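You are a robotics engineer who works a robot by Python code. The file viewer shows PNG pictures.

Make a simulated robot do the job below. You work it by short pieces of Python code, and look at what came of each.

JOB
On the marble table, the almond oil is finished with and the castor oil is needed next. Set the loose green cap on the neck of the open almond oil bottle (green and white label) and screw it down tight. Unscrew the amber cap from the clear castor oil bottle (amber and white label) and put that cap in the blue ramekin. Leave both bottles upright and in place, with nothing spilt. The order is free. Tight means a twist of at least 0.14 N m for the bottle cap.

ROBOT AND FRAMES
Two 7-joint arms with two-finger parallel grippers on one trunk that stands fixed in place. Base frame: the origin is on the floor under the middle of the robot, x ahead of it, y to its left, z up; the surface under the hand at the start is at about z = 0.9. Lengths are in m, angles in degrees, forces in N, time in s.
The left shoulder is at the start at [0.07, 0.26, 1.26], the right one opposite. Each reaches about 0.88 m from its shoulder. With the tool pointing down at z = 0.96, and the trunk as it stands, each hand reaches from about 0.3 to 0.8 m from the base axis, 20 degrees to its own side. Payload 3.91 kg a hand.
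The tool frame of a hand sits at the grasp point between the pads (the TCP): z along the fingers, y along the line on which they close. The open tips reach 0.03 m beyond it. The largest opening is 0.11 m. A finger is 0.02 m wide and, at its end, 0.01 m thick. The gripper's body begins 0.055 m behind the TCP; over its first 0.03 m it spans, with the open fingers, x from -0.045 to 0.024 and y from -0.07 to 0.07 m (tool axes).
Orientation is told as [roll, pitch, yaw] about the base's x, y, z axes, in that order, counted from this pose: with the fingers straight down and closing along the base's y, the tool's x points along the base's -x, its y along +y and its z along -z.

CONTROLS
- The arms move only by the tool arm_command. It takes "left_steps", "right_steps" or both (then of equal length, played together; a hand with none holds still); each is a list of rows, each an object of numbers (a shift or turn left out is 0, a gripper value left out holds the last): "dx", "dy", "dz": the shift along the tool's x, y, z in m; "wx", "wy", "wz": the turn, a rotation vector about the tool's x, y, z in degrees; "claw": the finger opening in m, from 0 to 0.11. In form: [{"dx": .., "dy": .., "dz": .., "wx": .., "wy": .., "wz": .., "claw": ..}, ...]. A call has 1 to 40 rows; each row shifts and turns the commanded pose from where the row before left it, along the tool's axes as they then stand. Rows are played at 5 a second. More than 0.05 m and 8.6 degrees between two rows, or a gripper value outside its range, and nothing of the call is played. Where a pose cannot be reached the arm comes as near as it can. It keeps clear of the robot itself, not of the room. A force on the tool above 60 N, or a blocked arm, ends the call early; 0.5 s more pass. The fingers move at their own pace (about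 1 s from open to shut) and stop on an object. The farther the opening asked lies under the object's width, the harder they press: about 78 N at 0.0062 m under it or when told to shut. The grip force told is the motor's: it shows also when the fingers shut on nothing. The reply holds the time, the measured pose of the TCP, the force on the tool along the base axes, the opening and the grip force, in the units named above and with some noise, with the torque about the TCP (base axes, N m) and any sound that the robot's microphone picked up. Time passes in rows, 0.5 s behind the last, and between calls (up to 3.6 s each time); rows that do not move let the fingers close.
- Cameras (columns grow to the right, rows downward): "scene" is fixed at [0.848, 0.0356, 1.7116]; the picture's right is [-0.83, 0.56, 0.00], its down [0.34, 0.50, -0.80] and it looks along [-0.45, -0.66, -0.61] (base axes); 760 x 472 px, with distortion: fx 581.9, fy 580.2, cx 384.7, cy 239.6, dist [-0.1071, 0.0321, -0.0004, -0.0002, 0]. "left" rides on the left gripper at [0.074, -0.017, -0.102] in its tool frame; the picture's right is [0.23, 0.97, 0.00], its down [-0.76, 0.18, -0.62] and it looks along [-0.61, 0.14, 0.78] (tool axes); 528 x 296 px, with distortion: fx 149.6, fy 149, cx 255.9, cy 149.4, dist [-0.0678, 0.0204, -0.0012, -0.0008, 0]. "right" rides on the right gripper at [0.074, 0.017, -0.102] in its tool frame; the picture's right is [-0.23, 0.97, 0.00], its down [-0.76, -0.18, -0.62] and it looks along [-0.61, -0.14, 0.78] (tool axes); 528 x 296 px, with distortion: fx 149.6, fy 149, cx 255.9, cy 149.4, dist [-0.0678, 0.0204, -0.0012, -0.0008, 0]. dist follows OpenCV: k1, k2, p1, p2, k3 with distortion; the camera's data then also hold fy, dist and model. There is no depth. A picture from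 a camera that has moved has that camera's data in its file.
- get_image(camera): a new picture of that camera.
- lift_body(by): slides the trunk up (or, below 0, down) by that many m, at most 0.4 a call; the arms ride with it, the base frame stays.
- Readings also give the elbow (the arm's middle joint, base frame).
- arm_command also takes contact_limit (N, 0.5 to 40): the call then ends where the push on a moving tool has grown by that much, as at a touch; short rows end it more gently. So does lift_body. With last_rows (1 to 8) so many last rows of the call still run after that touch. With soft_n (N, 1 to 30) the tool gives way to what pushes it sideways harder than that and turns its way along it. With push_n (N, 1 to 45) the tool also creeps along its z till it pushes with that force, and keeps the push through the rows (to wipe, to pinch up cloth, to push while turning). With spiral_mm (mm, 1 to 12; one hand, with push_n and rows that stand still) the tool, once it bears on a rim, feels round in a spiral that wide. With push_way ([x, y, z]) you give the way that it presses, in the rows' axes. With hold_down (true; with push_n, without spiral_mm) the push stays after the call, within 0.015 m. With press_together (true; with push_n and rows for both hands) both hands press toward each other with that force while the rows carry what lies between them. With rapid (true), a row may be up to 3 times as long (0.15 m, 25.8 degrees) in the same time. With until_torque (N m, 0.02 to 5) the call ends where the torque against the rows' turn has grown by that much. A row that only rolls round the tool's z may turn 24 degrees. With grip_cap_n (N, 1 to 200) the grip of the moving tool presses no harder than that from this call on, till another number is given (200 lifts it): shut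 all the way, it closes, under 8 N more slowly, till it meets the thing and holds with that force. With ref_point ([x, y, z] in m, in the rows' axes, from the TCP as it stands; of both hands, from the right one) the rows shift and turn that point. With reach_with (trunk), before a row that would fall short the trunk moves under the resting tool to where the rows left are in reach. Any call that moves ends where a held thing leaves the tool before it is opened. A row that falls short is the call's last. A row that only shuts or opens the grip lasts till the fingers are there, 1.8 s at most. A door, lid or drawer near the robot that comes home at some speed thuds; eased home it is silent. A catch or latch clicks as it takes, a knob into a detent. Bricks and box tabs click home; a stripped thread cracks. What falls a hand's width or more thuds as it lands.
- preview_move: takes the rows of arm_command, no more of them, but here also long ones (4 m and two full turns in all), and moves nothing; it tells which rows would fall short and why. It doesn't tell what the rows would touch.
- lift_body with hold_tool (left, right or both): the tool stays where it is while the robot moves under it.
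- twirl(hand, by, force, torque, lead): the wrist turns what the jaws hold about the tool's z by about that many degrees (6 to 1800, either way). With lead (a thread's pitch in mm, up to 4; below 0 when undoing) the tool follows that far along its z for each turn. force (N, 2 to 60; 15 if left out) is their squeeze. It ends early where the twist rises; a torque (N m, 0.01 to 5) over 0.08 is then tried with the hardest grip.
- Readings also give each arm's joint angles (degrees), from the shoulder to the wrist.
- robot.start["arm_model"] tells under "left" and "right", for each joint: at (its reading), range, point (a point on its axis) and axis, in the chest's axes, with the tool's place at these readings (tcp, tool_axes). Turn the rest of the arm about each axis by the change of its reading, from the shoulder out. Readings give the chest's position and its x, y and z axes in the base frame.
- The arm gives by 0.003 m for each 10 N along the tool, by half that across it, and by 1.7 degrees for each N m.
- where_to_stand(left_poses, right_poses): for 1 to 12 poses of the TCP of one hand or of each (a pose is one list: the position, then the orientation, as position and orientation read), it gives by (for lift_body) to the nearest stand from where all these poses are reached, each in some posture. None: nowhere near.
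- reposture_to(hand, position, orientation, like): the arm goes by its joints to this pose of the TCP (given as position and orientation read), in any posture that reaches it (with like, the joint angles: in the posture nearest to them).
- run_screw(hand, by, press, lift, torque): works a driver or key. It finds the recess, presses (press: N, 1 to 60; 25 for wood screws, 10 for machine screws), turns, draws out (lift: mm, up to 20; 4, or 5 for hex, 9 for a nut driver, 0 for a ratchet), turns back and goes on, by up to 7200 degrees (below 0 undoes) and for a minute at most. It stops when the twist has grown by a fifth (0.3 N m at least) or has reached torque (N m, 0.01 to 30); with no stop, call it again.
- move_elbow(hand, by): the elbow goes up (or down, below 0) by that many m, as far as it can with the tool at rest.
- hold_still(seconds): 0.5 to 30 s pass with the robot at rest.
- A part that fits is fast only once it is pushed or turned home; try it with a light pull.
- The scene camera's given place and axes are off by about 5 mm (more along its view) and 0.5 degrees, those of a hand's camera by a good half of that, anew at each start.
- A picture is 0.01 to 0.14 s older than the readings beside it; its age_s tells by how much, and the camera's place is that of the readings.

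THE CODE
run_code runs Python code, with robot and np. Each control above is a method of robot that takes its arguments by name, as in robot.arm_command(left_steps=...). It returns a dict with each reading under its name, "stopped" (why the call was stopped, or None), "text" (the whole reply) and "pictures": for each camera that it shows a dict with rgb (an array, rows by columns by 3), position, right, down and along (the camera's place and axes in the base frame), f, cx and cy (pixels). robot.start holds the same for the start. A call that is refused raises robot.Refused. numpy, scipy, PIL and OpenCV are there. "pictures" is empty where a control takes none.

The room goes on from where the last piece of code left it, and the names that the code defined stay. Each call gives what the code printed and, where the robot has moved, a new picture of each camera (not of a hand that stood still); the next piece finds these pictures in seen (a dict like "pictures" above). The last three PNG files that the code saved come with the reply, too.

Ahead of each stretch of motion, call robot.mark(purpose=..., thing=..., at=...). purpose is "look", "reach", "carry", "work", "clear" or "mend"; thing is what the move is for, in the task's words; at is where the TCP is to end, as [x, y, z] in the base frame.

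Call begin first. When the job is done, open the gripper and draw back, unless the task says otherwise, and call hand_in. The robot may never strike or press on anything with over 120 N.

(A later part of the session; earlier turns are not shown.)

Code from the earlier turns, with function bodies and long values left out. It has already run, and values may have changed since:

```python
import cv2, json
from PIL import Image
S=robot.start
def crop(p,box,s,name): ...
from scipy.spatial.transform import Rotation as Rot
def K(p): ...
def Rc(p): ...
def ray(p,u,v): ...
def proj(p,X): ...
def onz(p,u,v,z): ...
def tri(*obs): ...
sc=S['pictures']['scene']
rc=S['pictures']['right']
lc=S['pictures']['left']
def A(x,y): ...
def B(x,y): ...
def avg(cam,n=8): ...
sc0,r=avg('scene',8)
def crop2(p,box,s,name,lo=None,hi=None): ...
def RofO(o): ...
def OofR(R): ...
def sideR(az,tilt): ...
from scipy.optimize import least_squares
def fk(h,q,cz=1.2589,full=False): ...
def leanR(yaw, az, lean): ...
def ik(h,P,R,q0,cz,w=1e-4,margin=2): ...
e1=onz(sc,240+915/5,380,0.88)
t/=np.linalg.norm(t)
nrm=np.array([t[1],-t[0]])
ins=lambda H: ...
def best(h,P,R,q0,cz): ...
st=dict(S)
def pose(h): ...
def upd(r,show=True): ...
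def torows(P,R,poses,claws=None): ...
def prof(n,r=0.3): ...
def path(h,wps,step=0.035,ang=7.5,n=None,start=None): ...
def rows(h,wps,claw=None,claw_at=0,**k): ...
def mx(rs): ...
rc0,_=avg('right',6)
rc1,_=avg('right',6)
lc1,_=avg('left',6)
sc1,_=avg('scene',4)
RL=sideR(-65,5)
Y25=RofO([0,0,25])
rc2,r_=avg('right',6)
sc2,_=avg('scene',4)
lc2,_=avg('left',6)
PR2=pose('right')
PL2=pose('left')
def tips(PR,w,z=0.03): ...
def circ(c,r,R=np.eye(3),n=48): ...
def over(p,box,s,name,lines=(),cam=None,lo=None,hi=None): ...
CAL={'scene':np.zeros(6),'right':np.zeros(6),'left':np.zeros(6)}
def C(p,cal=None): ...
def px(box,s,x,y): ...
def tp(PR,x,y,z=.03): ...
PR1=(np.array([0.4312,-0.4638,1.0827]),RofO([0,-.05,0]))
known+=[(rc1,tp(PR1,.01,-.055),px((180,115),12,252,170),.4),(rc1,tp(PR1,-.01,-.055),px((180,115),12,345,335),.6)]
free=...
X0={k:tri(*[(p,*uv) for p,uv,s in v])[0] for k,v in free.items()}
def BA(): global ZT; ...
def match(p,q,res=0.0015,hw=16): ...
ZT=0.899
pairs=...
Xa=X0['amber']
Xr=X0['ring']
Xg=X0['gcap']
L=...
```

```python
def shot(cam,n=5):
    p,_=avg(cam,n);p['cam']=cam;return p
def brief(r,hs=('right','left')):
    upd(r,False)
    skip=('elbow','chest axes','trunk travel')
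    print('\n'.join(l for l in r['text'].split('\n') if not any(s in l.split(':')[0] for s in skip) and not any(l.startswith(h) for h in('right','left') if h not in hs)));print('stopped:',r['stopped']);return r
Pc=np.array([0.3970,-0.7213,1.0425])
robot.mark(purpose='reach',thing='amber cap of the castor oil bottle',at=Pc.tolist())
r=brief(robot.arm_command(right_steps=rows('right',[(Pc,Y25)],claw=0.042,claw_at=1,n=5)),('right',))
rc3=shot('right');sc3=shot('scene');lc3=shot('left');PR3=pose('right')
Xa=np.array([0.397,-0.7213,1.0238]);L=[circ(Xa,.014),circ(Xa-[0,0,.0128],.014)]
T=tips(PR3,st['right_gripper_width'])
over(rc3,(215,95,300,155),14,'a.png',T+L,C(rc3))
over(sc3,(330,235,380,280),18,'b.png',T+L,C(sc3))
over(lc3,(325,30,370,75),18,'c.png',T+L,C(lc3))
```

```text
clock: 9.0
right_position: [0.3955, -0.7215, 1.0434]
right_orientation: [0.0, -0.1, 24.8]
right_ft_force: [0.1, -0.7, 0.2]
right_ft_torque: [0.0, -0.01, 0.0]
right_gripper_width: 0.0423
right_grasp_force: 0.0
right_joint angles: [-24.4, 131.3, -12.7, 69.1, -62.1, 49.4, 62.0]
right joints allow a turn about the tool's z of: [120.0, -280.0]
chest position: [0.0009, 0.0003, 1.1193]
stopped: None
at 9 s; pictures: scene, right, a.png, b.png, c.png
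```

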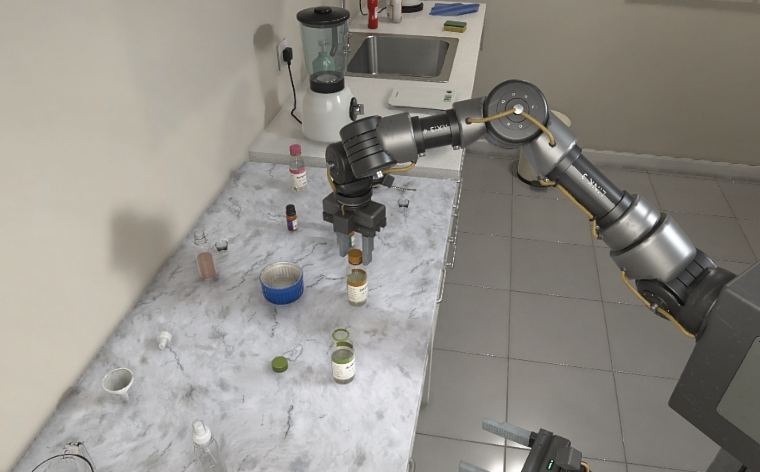

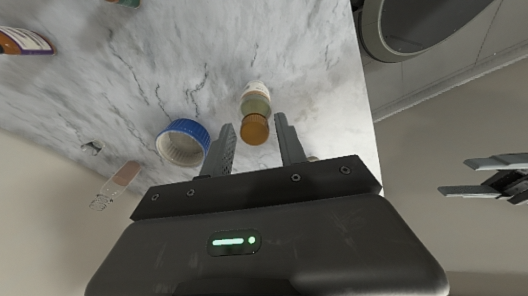

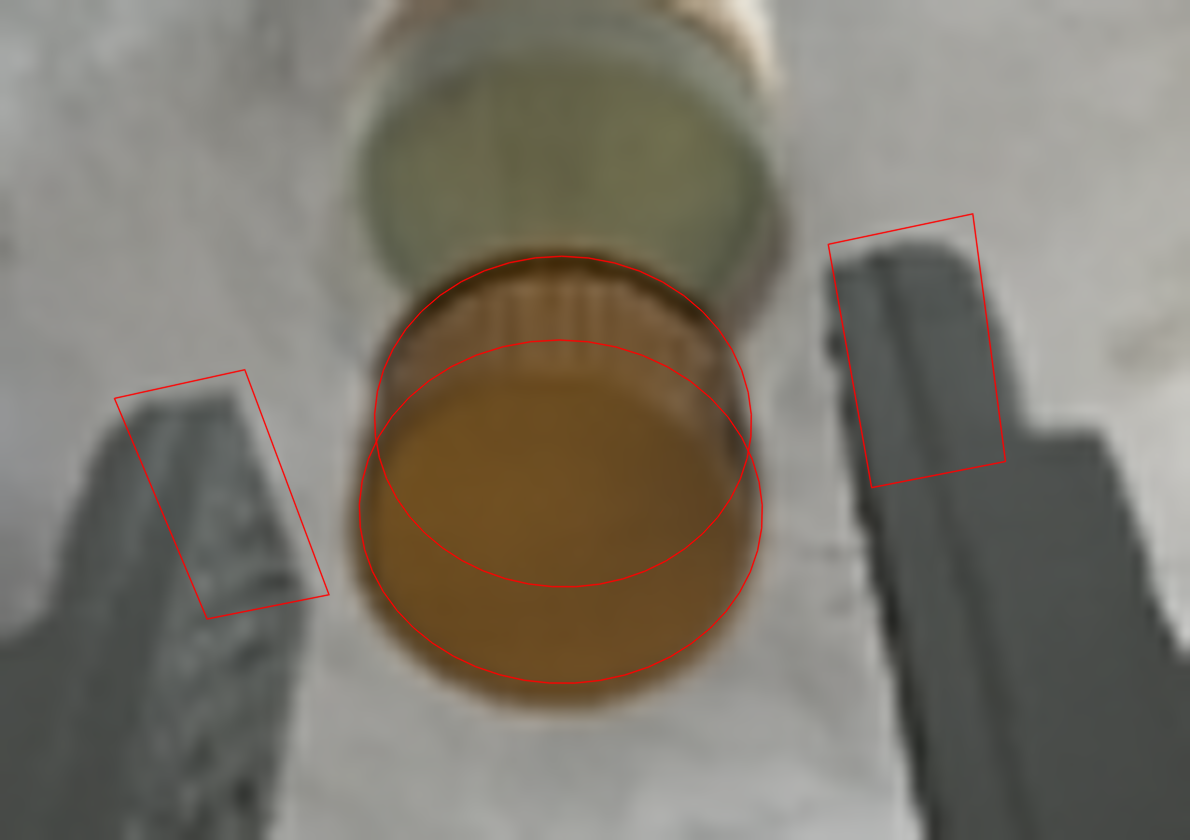

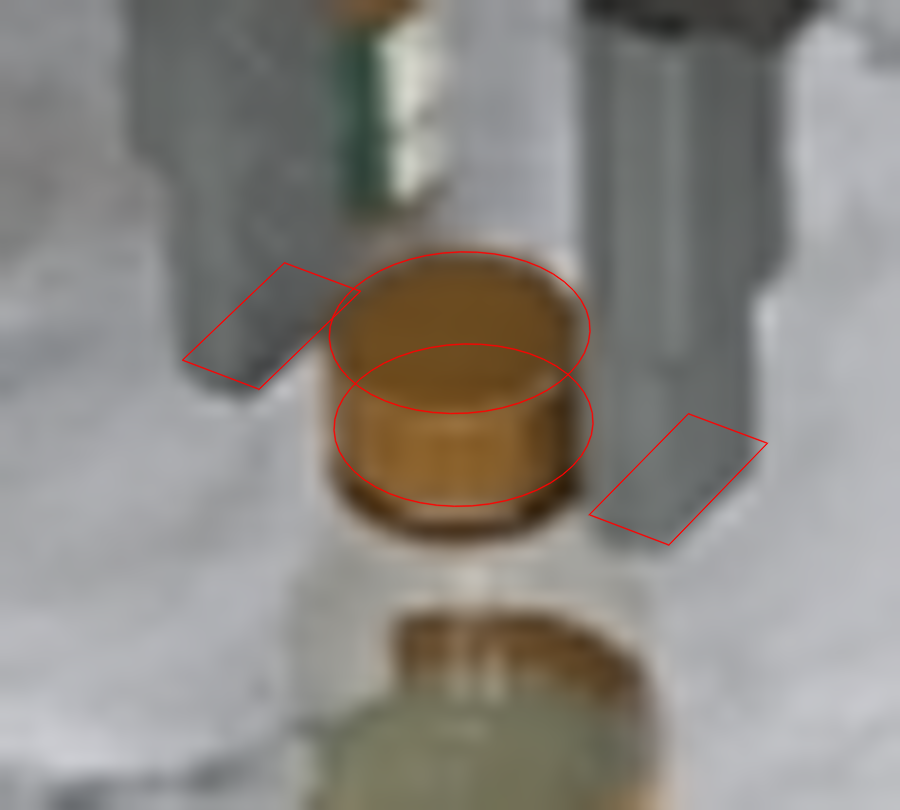

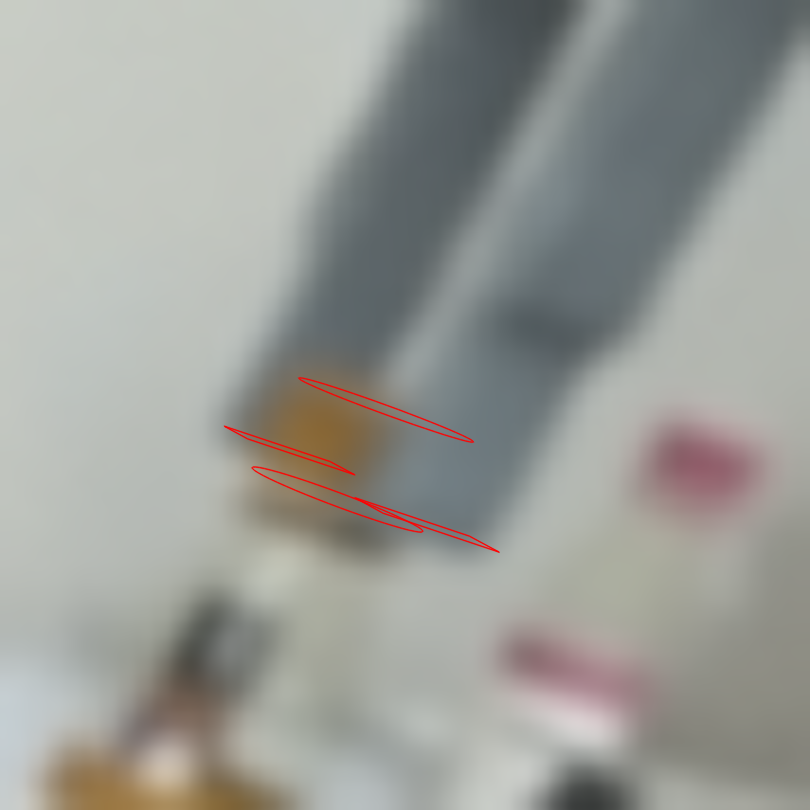

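```python
for p,PR in((rc,(np.array(S['right_position']),RofO(S['right_orientation']))),(rc0,(np.array(S['right_position']),RofO(S['right_orientation']))),(rc1,PR1),(rc2,PR2),(rc3,PR3),(seen['right'],PR3),(lc2,PL2),(lc3,PL2)):
    print(PR[1].T@(p['position']-PR[0]),PR[1].T@p['along'],PR[1].T@p['right'])
for i in range(4):
    p=robot.get_image(camera='right')['pictures']['right'];print(p['position'],p['along'])
print(r['pictures'].keys())
```

```text
[ 0.0732  0.0171 -0.1017] [-0.6073 -0.1402  0.782 ] [-0.2267  0.9739 -0.0016]
[ 0.0732  0.0171 -0.1017] [-0.6073 -0.1402  0.782 ] [-0.2267  0.9739 -0.0016]
[ 0.0741  0.0169 -0.1023] [-0.6088 -0.1398  0.7808] [-0.2262  0.974  -0.002 ]
[ 0.0751  0.0176 -0.101 ] [-0.6082 -0.1418  0.7811] [-0.226   0.9741  0.0008]
[ 0.0733  0.0162 -0.1012] [-0.6053 -0.1427  0.783 ] [-0.2272  0.9739  0.002 ]
[ 0.0733  0.0162 -0.1012] [-0.6053 -0.1427  0.783 ] [-0.2272  0.9739  0.002 ]
[ 0.0747 -0.0176 -0.1022] [-0.6042  0.1416  0.7842] [ 0.2281  0.9736 -0.0001]
[ 0.0748 -0.0176 -0.102 ] [-0.604   0.1419  0.7843] [ 0.228   0.9736 -0.0007]
[ 0.322  -0.7376  1.1445] [ 0.6106  0.1249 -0.7819]
[ 0.322  -0.7376  1.1445] [ 0.6106  0.1249 -0.7819]
[ 0.322  -0.7376  1.1445] [ 0.6106  0.1249 -0.7819]
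[ 0.322  -0.7376  1.1445] [ 0.6106  0.1249 -0.7819]
dict_keys([])
at 9 s; pictures: none, as the robot has not moved
```

```python
def orth(r,a):
    a=np.array(a,float);a/=np.linalg.norm(a);r=np.array(r,float);r-=a*(r@a);r/=np.linalg.norm(r);return np.array([r,np.cross(a,r),a]).T
MNT={'right':(np.array([.074,.017,-.1018]),orth([-.2268,.974,0],[-.607,-.1412,.782])),'left':(np.array([.074,-.017,-.1018]),orth([.2268,.974,0],[-.607,.1412,.782]))}
def setcam(p,PR):
    o,R=MNT[p['cam']];p.setdefault('rawpos',p['position']);p['position']=PR[0]+PR[1]@o;p['right'],p['down'],p['along']=(PR[1]@R).T;p['PR']=PR;return p
PR0=(np.array([.4314,-.4639,1.2226]),RofO([0,0,0]));PR1=(np.array([.4312,-.4639,1.0827]),RofO([0,0,0]))
PR2n=(np.array([.3991,-.7286,1.0618]),RofO([0,0,24.9]));PR3=(np.array([.3961,-.7218,1.0427]),RofO([0,0,25]))
PL2n=(np.array([.4439,-.2722,.9658]),PL2[1])
def mv(X,a,b): return b[0]+b[1]@(a[1].T@(X-a[0]))
PR1o=(np.array([0.4312,-0.4638,1.0827]),RofO([0,-.05,0]))
known=[(p,mv(X,*((PL2,PL2n) if i in(6,7) else (PR1o,PR1) if i>=10 else (PR2,PR2n))),uv,s) for i,(p,X,uv,s) in enumerate(known)]
PR2,PL2=PR2n,PL2n
for p,PR in((rc0,PR0),(rc1,PR1),(rc2,PR2),(rc3,PR3),(lc2,PL2),(lc3,PL2)):setcam(p,PR)
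known+=[(rc3,tp(PR3,.01,-.0211),px((215,95),14,236,390),.4),(rc3,tp(PR3,-.01,-.0211),px((215,95),14,314,603),.5),(rc3,tp(PR3,.01,.0211),px((215,95),14,828,262),.4),
 (sc3,tp(PR3,-.01,-.0211),px((330,235),18,247,404),.5),(sc3,tp(PR3,-.01,.0311),px((330,235),18,660,560),.5),(sc3,tp(PR3,.01,.0311),px((330,235),18,760,460),.5)]
free['amber'].append((rc3,px((215,95),14,558,541),.4))
BA()
CMD={'right':PR3,'left':PL2}
Xa=X0['amber'];print('cap in tool',PR3[1].T@(Xa-PR3[0]))
L=[circ(Xa,.0142),circ(Xa-[0,0,.0128],.0142)]
over(rc3,(215,95,300,155),14,'a.png',tips(PR3,.0422)+L,C(rc3));
```

```text
rms 0.49854155920484167 ZT 0.8978639236237109 [0.0005 0.0006 0.0004 0.0009 0.0005 0.0007 0.0008 0.0006 0.001  0.0012]
{'scene': array([ 2.43, -8.6 , -8.74,  0.2 ,  0.19,  0.26]), 'right': array([ 2.75,  0.88, -3.99, -0.13, -0.21, -0.04]), 'left': array([-2.55,  1.43,  0.85, -0.11, -0.06, -0.15])} {'amber': array([ 0.3964, -0.7213,  1.024 ]), 'ring': array([ 0.5234, -0.5668,  1.0061]), 'gcap': array([ 0.6082, -0.6523,  0.9042])}
cap in tool [-0.0005  0.0003  0.0187]
at 9 s; pictures: a.png
```

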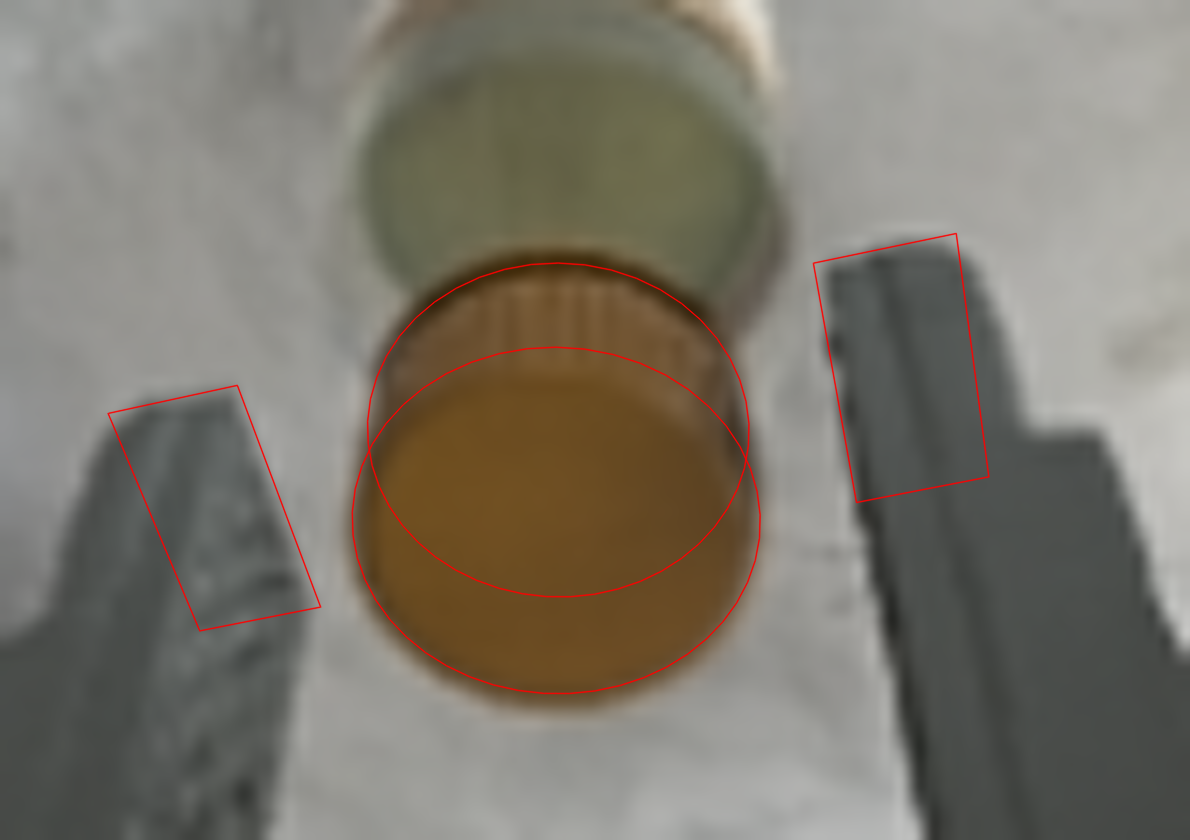

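```python
def mpose(h): return np.array(st[h+'_position']),RofO(st[h+'_orientation'])
def pose(h): return CMD[h]
def acc(h,rs):
    P,R=CMD[h]
    for w in rs:
        P=P+R@np.array([w.get(k,0) for k in('dx','dy','dz')]);R=R@Rot.from_rotvec(np.radians([w.get(k,0) for k in('wx','wy','wz')])).as_matrix()
    CMD[h]=(P,R)
def dev(h):
    P,R=mpose(h);print(h,'meas-cmd mm',((P-CMD[h][0])*1e3).round(1),'deg',np.degrees(Rot.from_matrix(R@CMD[h][1].T).as_rotvec()).round(1))
def go(R=None,L=None,**k):
    if R is not None:k['right_steps']=R
    if L is not None:k['left_steps']=L
    r=brief(robot.arm_command(**k))
    for h,rs in(('right',R),('left',L)):
        if rs is not None:
            if r['stopped']: CMD[h]=mpose(h)
            else: acc(h,rs)
        dev(h)
    return r
def snap(cam,n=5):
    p=shot(cam,n)
    return setcam(p,CMD[cam]) if cam!='scene' else p
robot.mark(purpose='reach',thing='amber cap of the castor oil bottle',at=[0.397,-0.7214,1.0427])
r=go(R=[dict(dx=-0.001),dict(claw=0.0),dict(),dict()],grip_cap_n=40)
PICKC=CMD['right']
rc4=snap('right')
over(rc4,(215,95,300,155),14,'a.png',tips(CMD['right'],st['right_gripper_width'])+[circ(tp(CMD['right'],0,0,z),.0142) for z in(.0185,.031)],C(rc4));
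```

```text
clock: 10.4
left_position: [0.4439, -0.2722, 0.9654]
left_orientation: [0.2, 84.9, 115.1]
left_ft_force: [0.7, 0.2, -0.1]
left_mean force: [-0.33, 0.03, 0.06]
left_ft_torque: [0.02, -0.02, 0.02]
left_gripper_width: 0.075
left_grasp_force: 0.0
left_joint angles: [65.9, -3.6, -93.1, 101.6, 10.5, -39.9, -117.0]
right_position: [0.3958, -0.7211, 1.0422]
right_orientation: [-0.2, 0.2, 25.2]
right_ft_force: [0.2, 0.7, 0.5]
right_mean force: [0.2, 0.29, 1.03]
right_ft_torque: [0.04, -0.02, -0.02]
right_gripper_width: 0.0272
right_grasp_force: 37.4
right_joint angles: [-24.6, 131.5, -12.7, 69.3, -62.0, 49.2, 61.8]
right joints allow a turn about the tool's z of: [120.0, -270.0]
chest position: [0.0008, 0.0005, 1.1193]
stopped: None
right meas-cmd mm [-1.2  0.3 -0.5] deg [-0.3  0.1  0.2]
left meas-cmd mm [ 0.   0.  -0.4] deg [-0.1 -0.  -0.1]
at 10 s; pictures: scene, right, a.png
```

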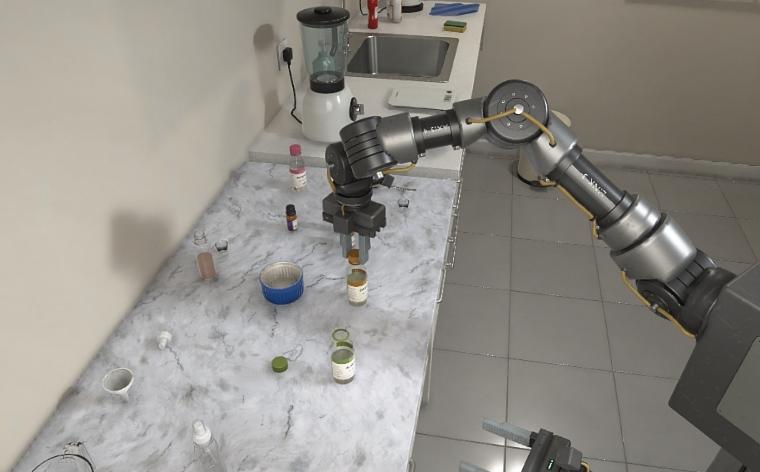

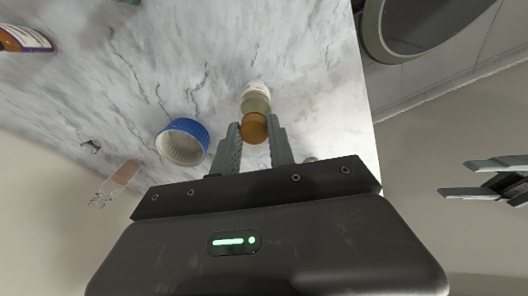

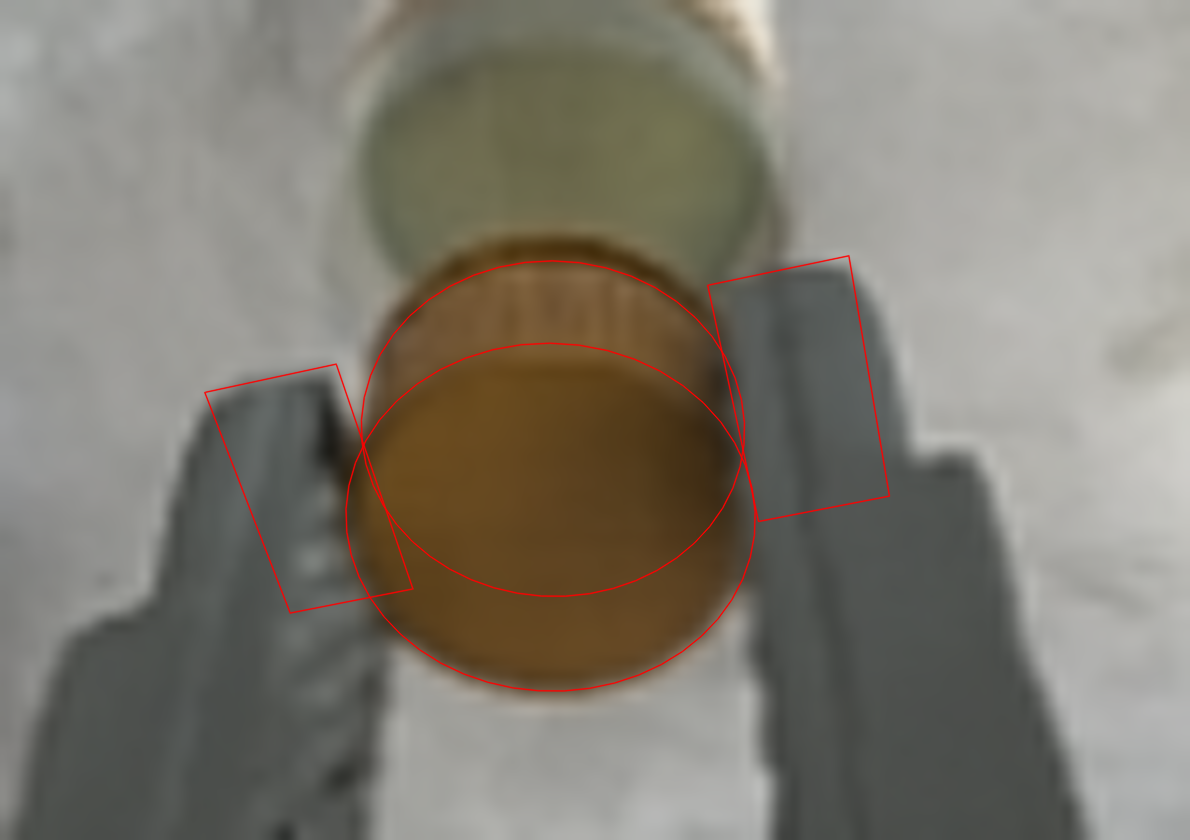

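```python
PH=np.array([0.48,-0.35,1.05])
rs=rows('right',[([0.397,-0.715,1.062],Y25),([0.42,-0.56,1.072],Y25),([0.47,-0.42,1.066],Y25),(PH,Y25)],step=0.03);print(mx(rs))
pv=robot.preview_move(right_steps=rs)['text'];print(pv)
if pv.startswith('every'):
    robot.mark(purpose='carry',thing='castor oil bottle, to the left hand',at=PH.tolist())
    r=go(R=rs)
    rc5=snap('right');lc5=snap('left');sc5=snap('scene')
    def botl(PR,top=.0185): return [circ(tp(PR,0,0,top+z),r_) for z,r_ in((0,.0142),(.0128,.0142),(.055,.02),(.09,.02),(.125,.02))]
    L=botl(CMD['right'])+tips(CMD['right'],.0272)+tips(CMD['left'],.075)
    over(rc5,(190,40,360,170),7,'a.png',L,C(rc5));over(lc5,(195,0,345,150),7,'b.png',L,C(lc5));over(sc5,(410,350,560,472),7,'c.png',L,C(sc5))
```

```text
(19, np.float64(0.02868165183817209), np.float64(0.0))
every row is in reach
clock: 14.9
left_position: [0.4439, -0.2722, 0.9654]
left_orientation: [0.2, 84.9, 115.1]
left_ft_force: [-0.3, -0.9, -0.7]
left_ft_torque: [-0.04, 0.0, -0.01]
left_gripper_width: 0.075
left_grasp_force: 0.0
left_joint angles: [66.0, -3.6, -93.1, 101.6, 10.4, -39.9, -117.0]
right_position: [0.4791, -0.3504, 1.0504]
right_orientation: [0.2, 0.1, 25.3]
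right_ft_force: [0.2, -0.1, -0.6]
right_ft_torque: [-0.01, -0.02, -0.01]
right_gripper_width: 0.0272
right_grasp_force: 37.5
right_joint angles: [-34.7, 142.6, 39.9, 109.7, -66.2, 35.3, 125.5]
right joints allow a turn about the tool's z of: [50.0, -300.0]
chest position: [0.0009, 0.0005, 1.119]
stopped: None
right meas-cmd mm [-0.9 -0.4  0.4] deg [0.1 0.2 0.3]
left meas-cmd mm [ 0.   0.  -0.4] deg [-0.1 -0.  -0.1]
at 15 s; pictures: scene, right, a.png, b.png, c.png
```

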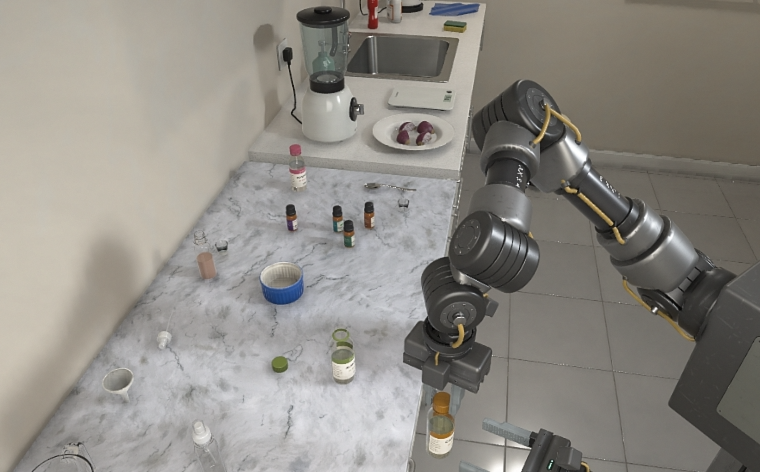

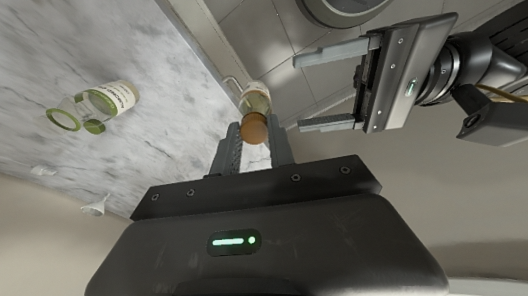

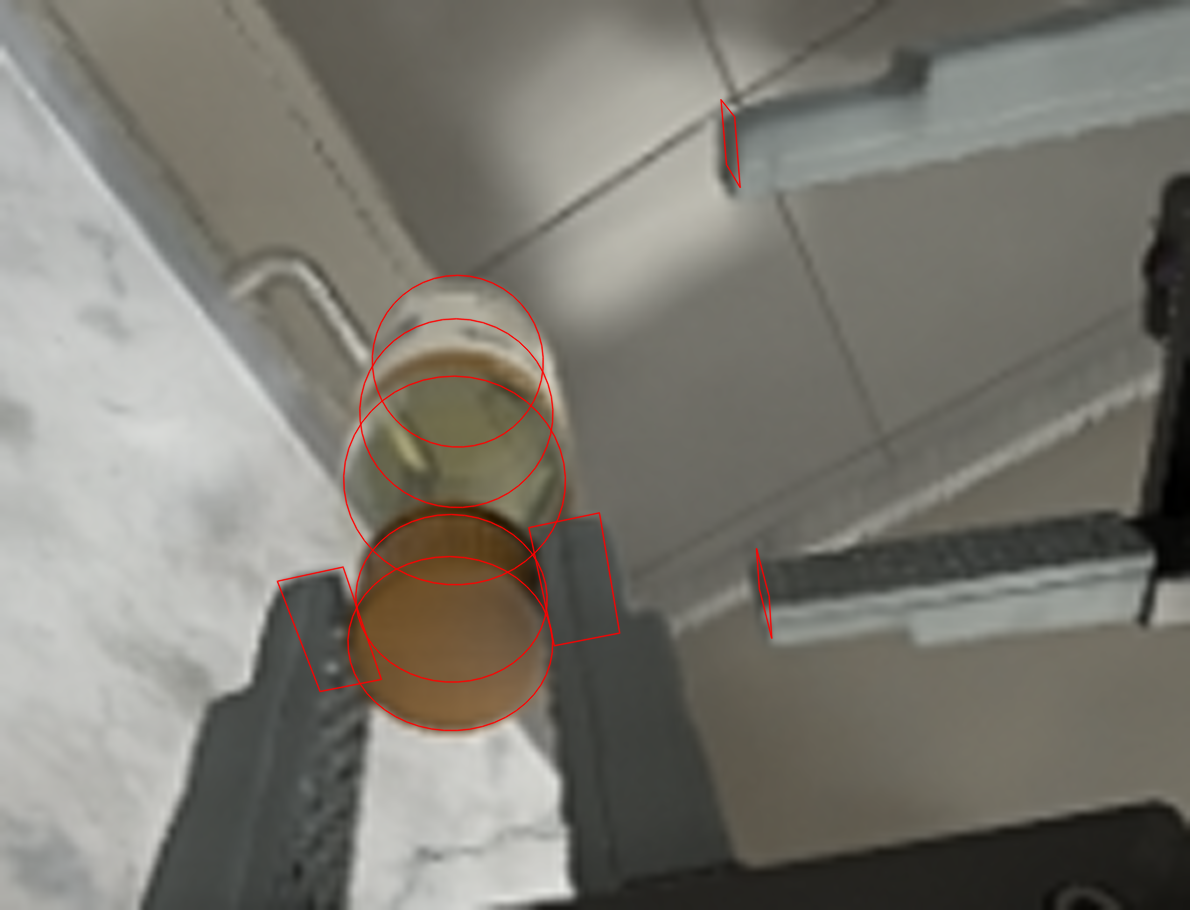

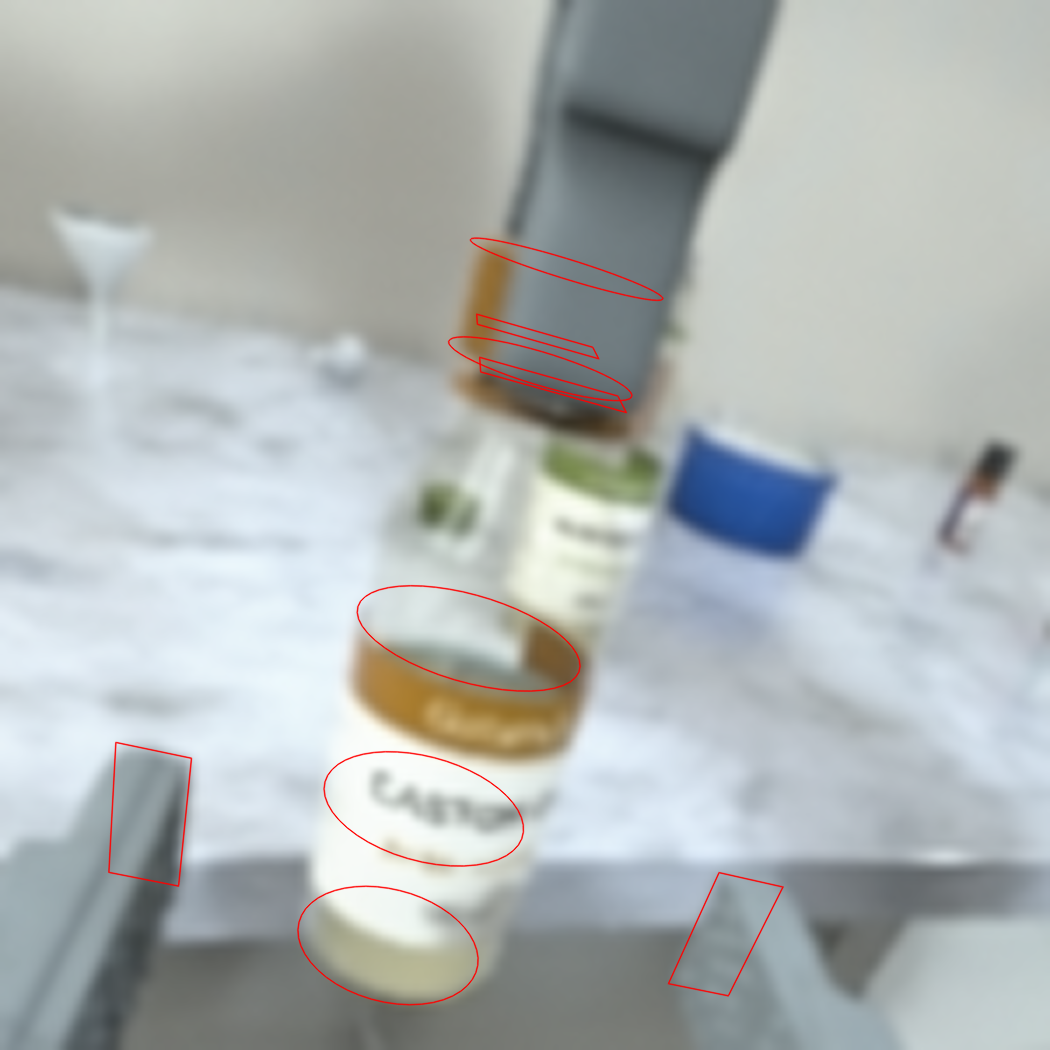

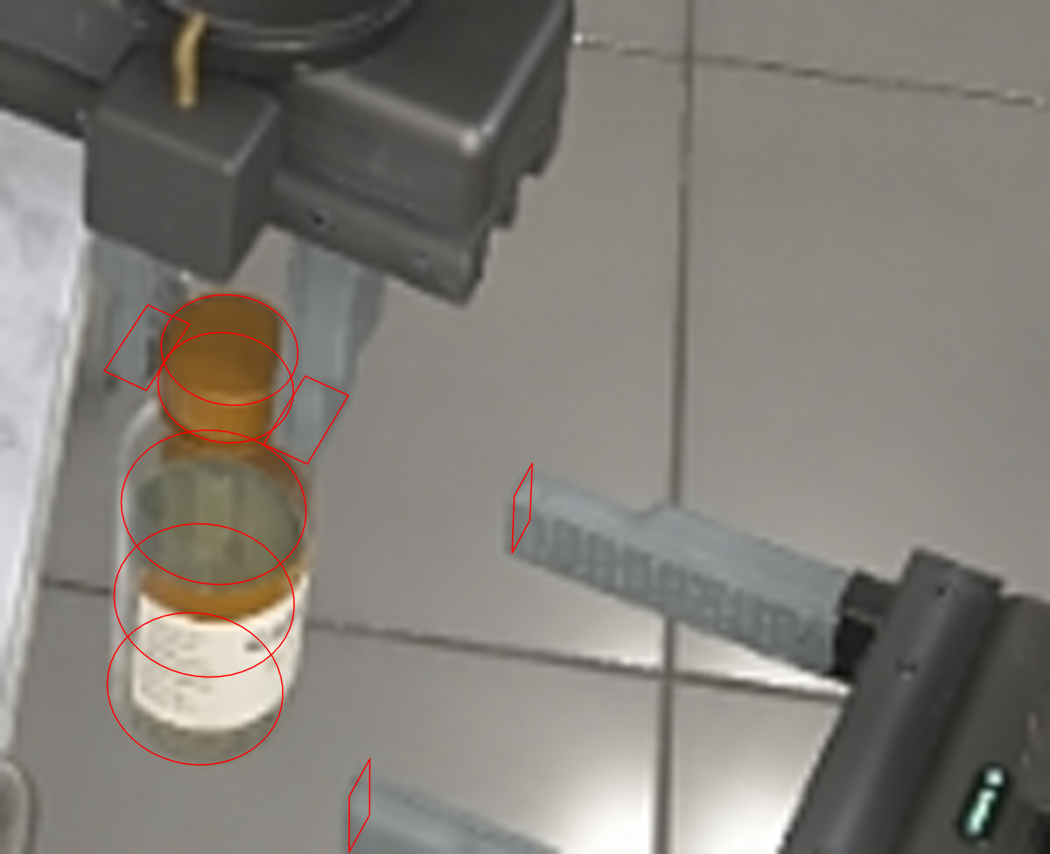

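```python
PLg=np.array([0.479,-0.3503,0.963])
ls=rows('left',[(PLg,RL)],claw=0.056,claw_at=3,n=7)+[dict(),dict(claw=0.0),dict(),dict()]
pv=robot.preview_move(left_steps=ls)['text'];print(pv)
if pv.startswith('every'):
    robot.mark(purpose='reach',thing='castor oil bottle body, to hold it',at=PLg.tolist())
    r=go(L=ls,grip_cap_n=45)
    rc6=snap('right');lc6=snap('left');sc6=snap('scene')
    L=botl(CMD['right'])+tips(CMD['right'],.0272)+tips(CMD['left'],st['left_gripper_width'])
    over(rc6,(190,40,440,170),5,'a.png',L,C(rc6));over(lc6,(195,0,385,180),6,'b.png',L,C(lc6));over(sc6,(400,330,550,472),7,'c.png',[],C(sc6))
    print(robot.preview_move(right_steps=[dict(wz=-20)]*14)['text'])
```

```text
every row is in reach
clock: 18.1
left_position: [0.4815, -0.3499, 0.9643]
left_orientation: [-1.6, 85.0, 113.3]
left_ft_force: [-2.2, -2.0, -0.5]
left_mean force: [-0.71, -0.97, -0.14]
left_ft_torque: [0.03, -0.03, 0.01]
left_gripper_width: 0.0404
left_grasp_force: 44.7
left_joint angles: [67.0, -15.0, -91.2, 80.5, 6.6, -30.4, -113.5]
right_position: [0.4798, -0.3487, 1.0499]
right_orientation: [0.3, 0.0, 25.3]
right_ft_force: [2.2, 1.9, 0.3]
right_mean force: [0.64, 0.95, -0.75]
right_ft_torque: [0.18, -0.12, 0.0]
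right_gripper_width: 0.0272
right_grasp_force: 37.7
right_joint angles: [-34.7, 142.5, 39.9, 109.6, -66.1, 35.3, 125.4]
left joints allow a turn about the tool's z of: [100.0, -60.0]
chest position: [0.001, 0.0004, 1.119]
stopped: None
right meas-cmd mm [-0.2  1.3 -0.1] deg [0.3 0.1 0.3]
left meas-cmd mm [2.5 0.4 1.3] deg [ 0.1 -0.1 -0.1]
every row is in reach
at 18 s; pictures: scene, left, a.png, b.png, c.png
```

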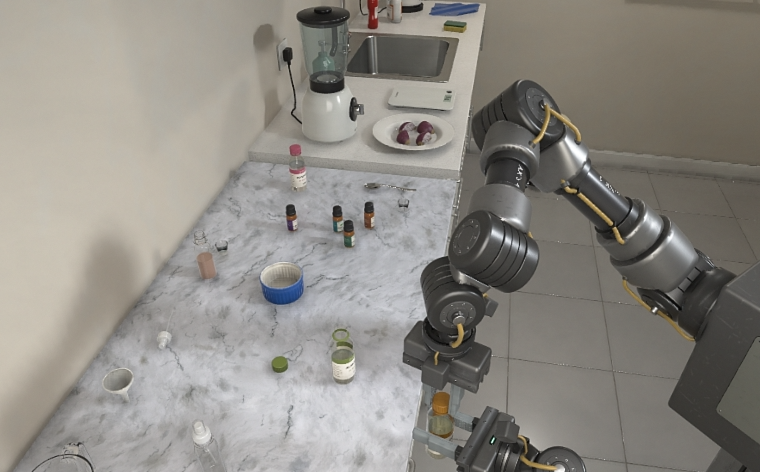

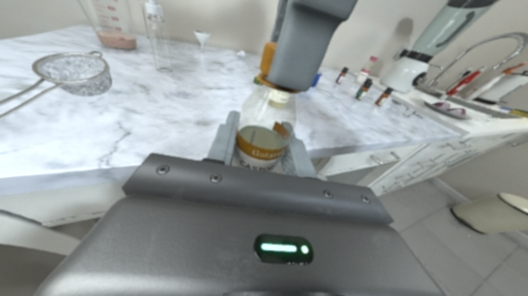

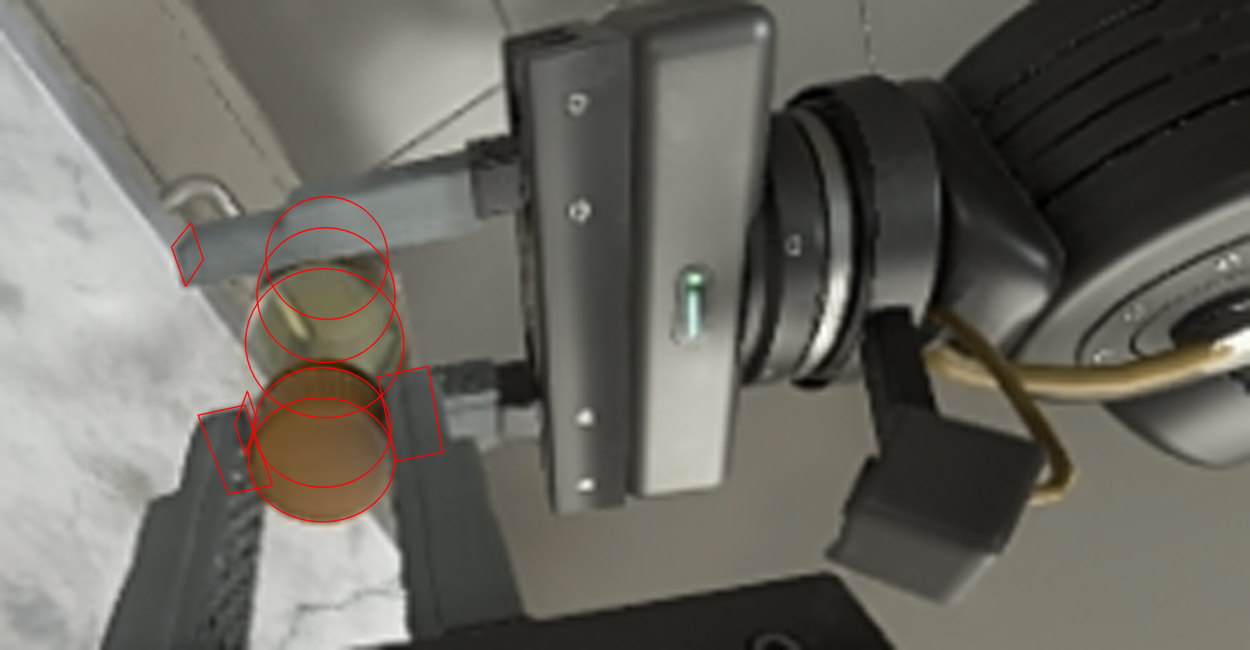

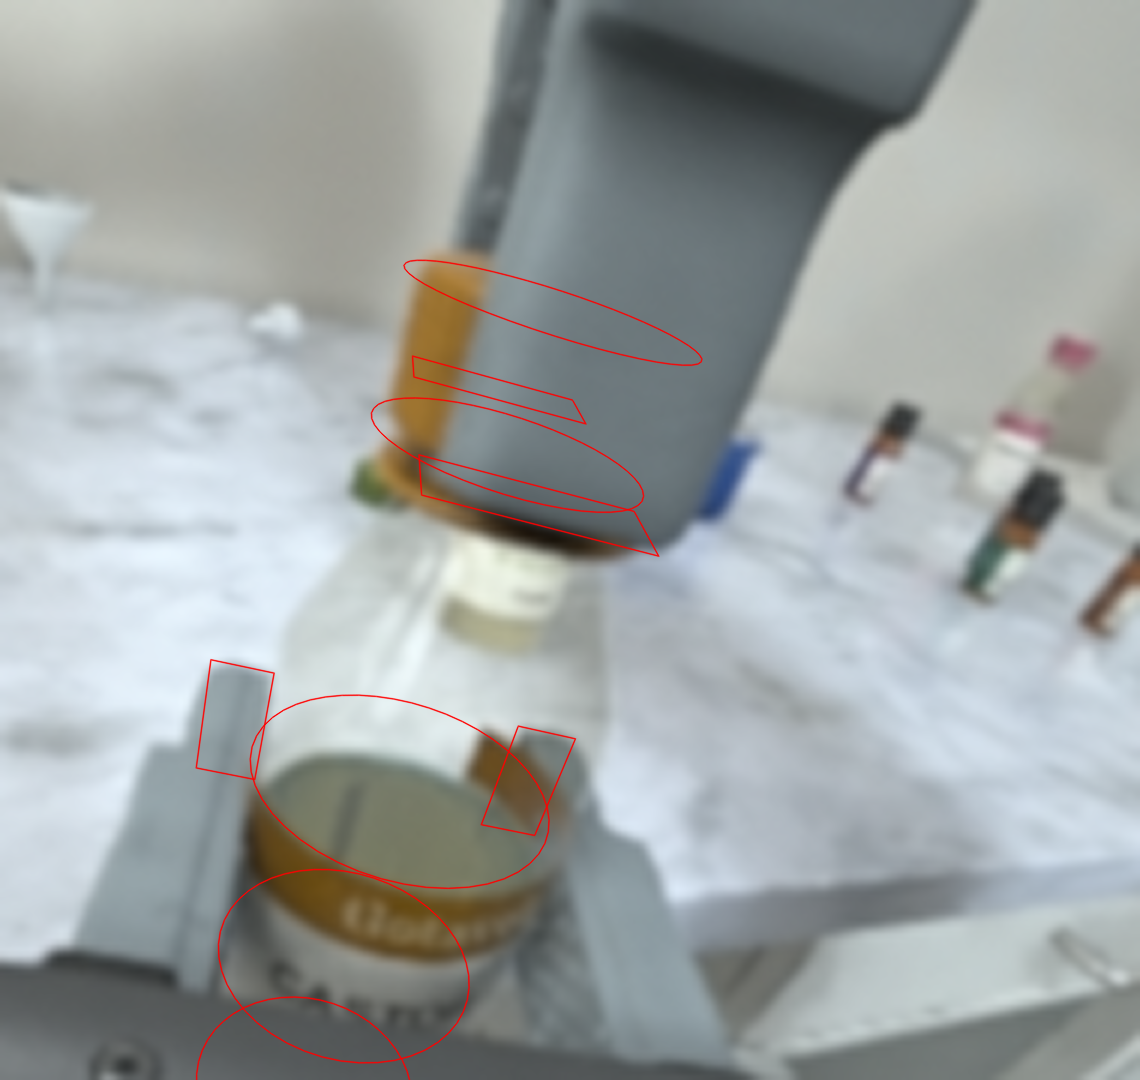

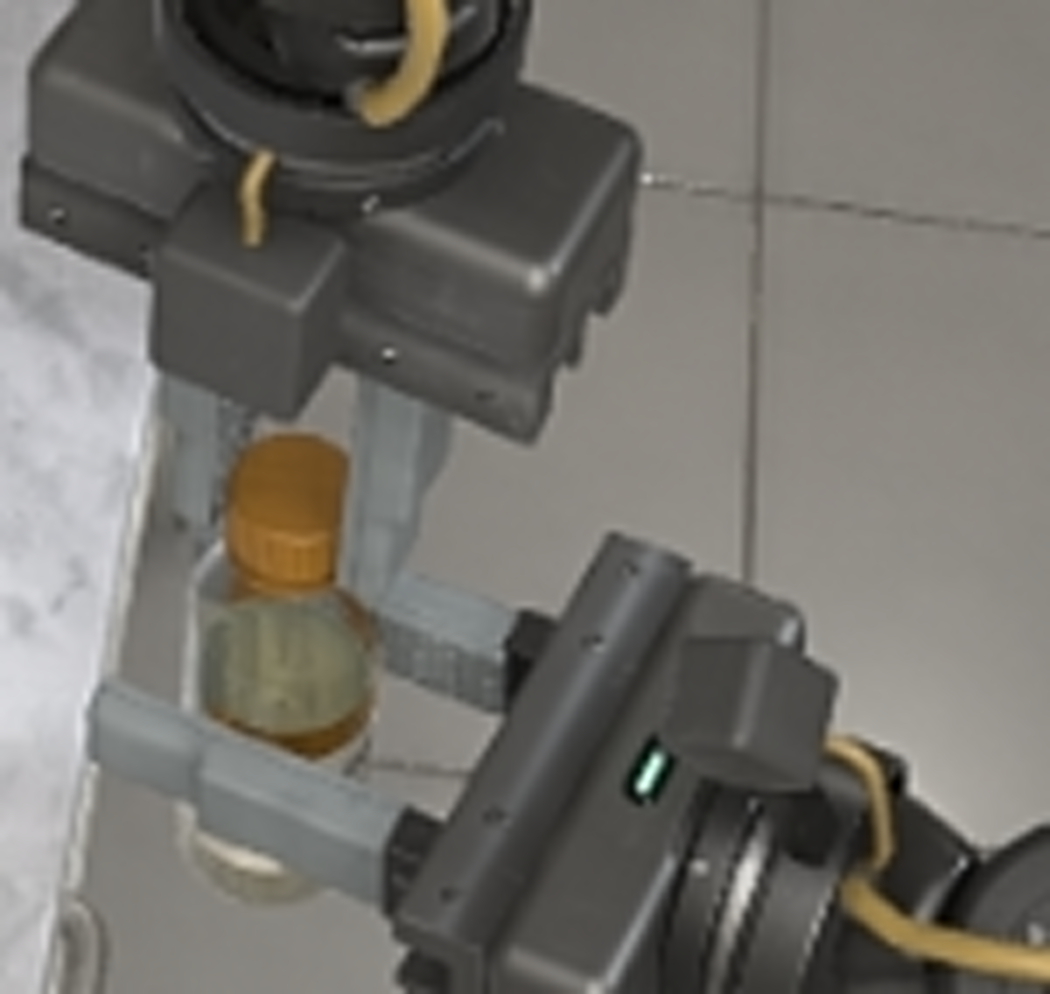

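```python
robot.mark(purpose='work',thing='amber cap: unscrew it',at=[0.48,-0.35,1.055])
r=brief(robot.twirl(hand='right',by=-900,force=40,torque=1.0,lead=-3))
dev('right');dev('left')
CMD['right']=mpose('right')
rc7=snap('right');lc7=snap('left');sc7=snap('scene')
over(rc7,(215,95,300,155),12,'a.png',tips(CMD['right'],st['right_gripper_width'])+botl(CMD['right'])[:2],C(rc7));over(lc7,(215,0,385,150),7,'b.png');
```

```text
clock: 25.6
left_position: [0.4815, -0.3496, 0.9642]
left_orientation: [0.4, 85.3, 115.3]
left_ft_force: [-0.3, 1.2, -0.1]
left_ft_torque: [0.01, -0.01, 0.01]
left_gripper_width: 0.0404
left_grasp_force: 44.9
left_joint angles: [66.8, -15.0, -91.4, 80.5, 7.1, -30.2, -113.7]
right_position: [0.4807, -0.3478, 1.0569]
right_orientation: [-0.3, -0.1, -54.7]
right_ft_force: [-0.4, 0.3, 0.0]
right_ft_torque: [0.01, 0.0, 0.02]
right_gripper_width: 0.0272
right_grasp_force: 37.4
right_joint angles: [-32.9, 144.5, 37.1, 109.2, -64.0, 36.9, -154.5]
chest position: [0.0009, 0.0005, 1.119]
fingers rolled: -280.0
strokes: 2
stopped: it has come off its thread and is still held
stopped: it has come off its thread and is still held
right meas-cmd mm [0.7 2.2 6.9] deg [ -0.3  -0.  -79.7]
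left meas-cmd mm [2.5 0.7 1.2] deg [-0.3 -0.1 -0.1]
at 26 s; pictures: scene, right, a.png, b.png
```

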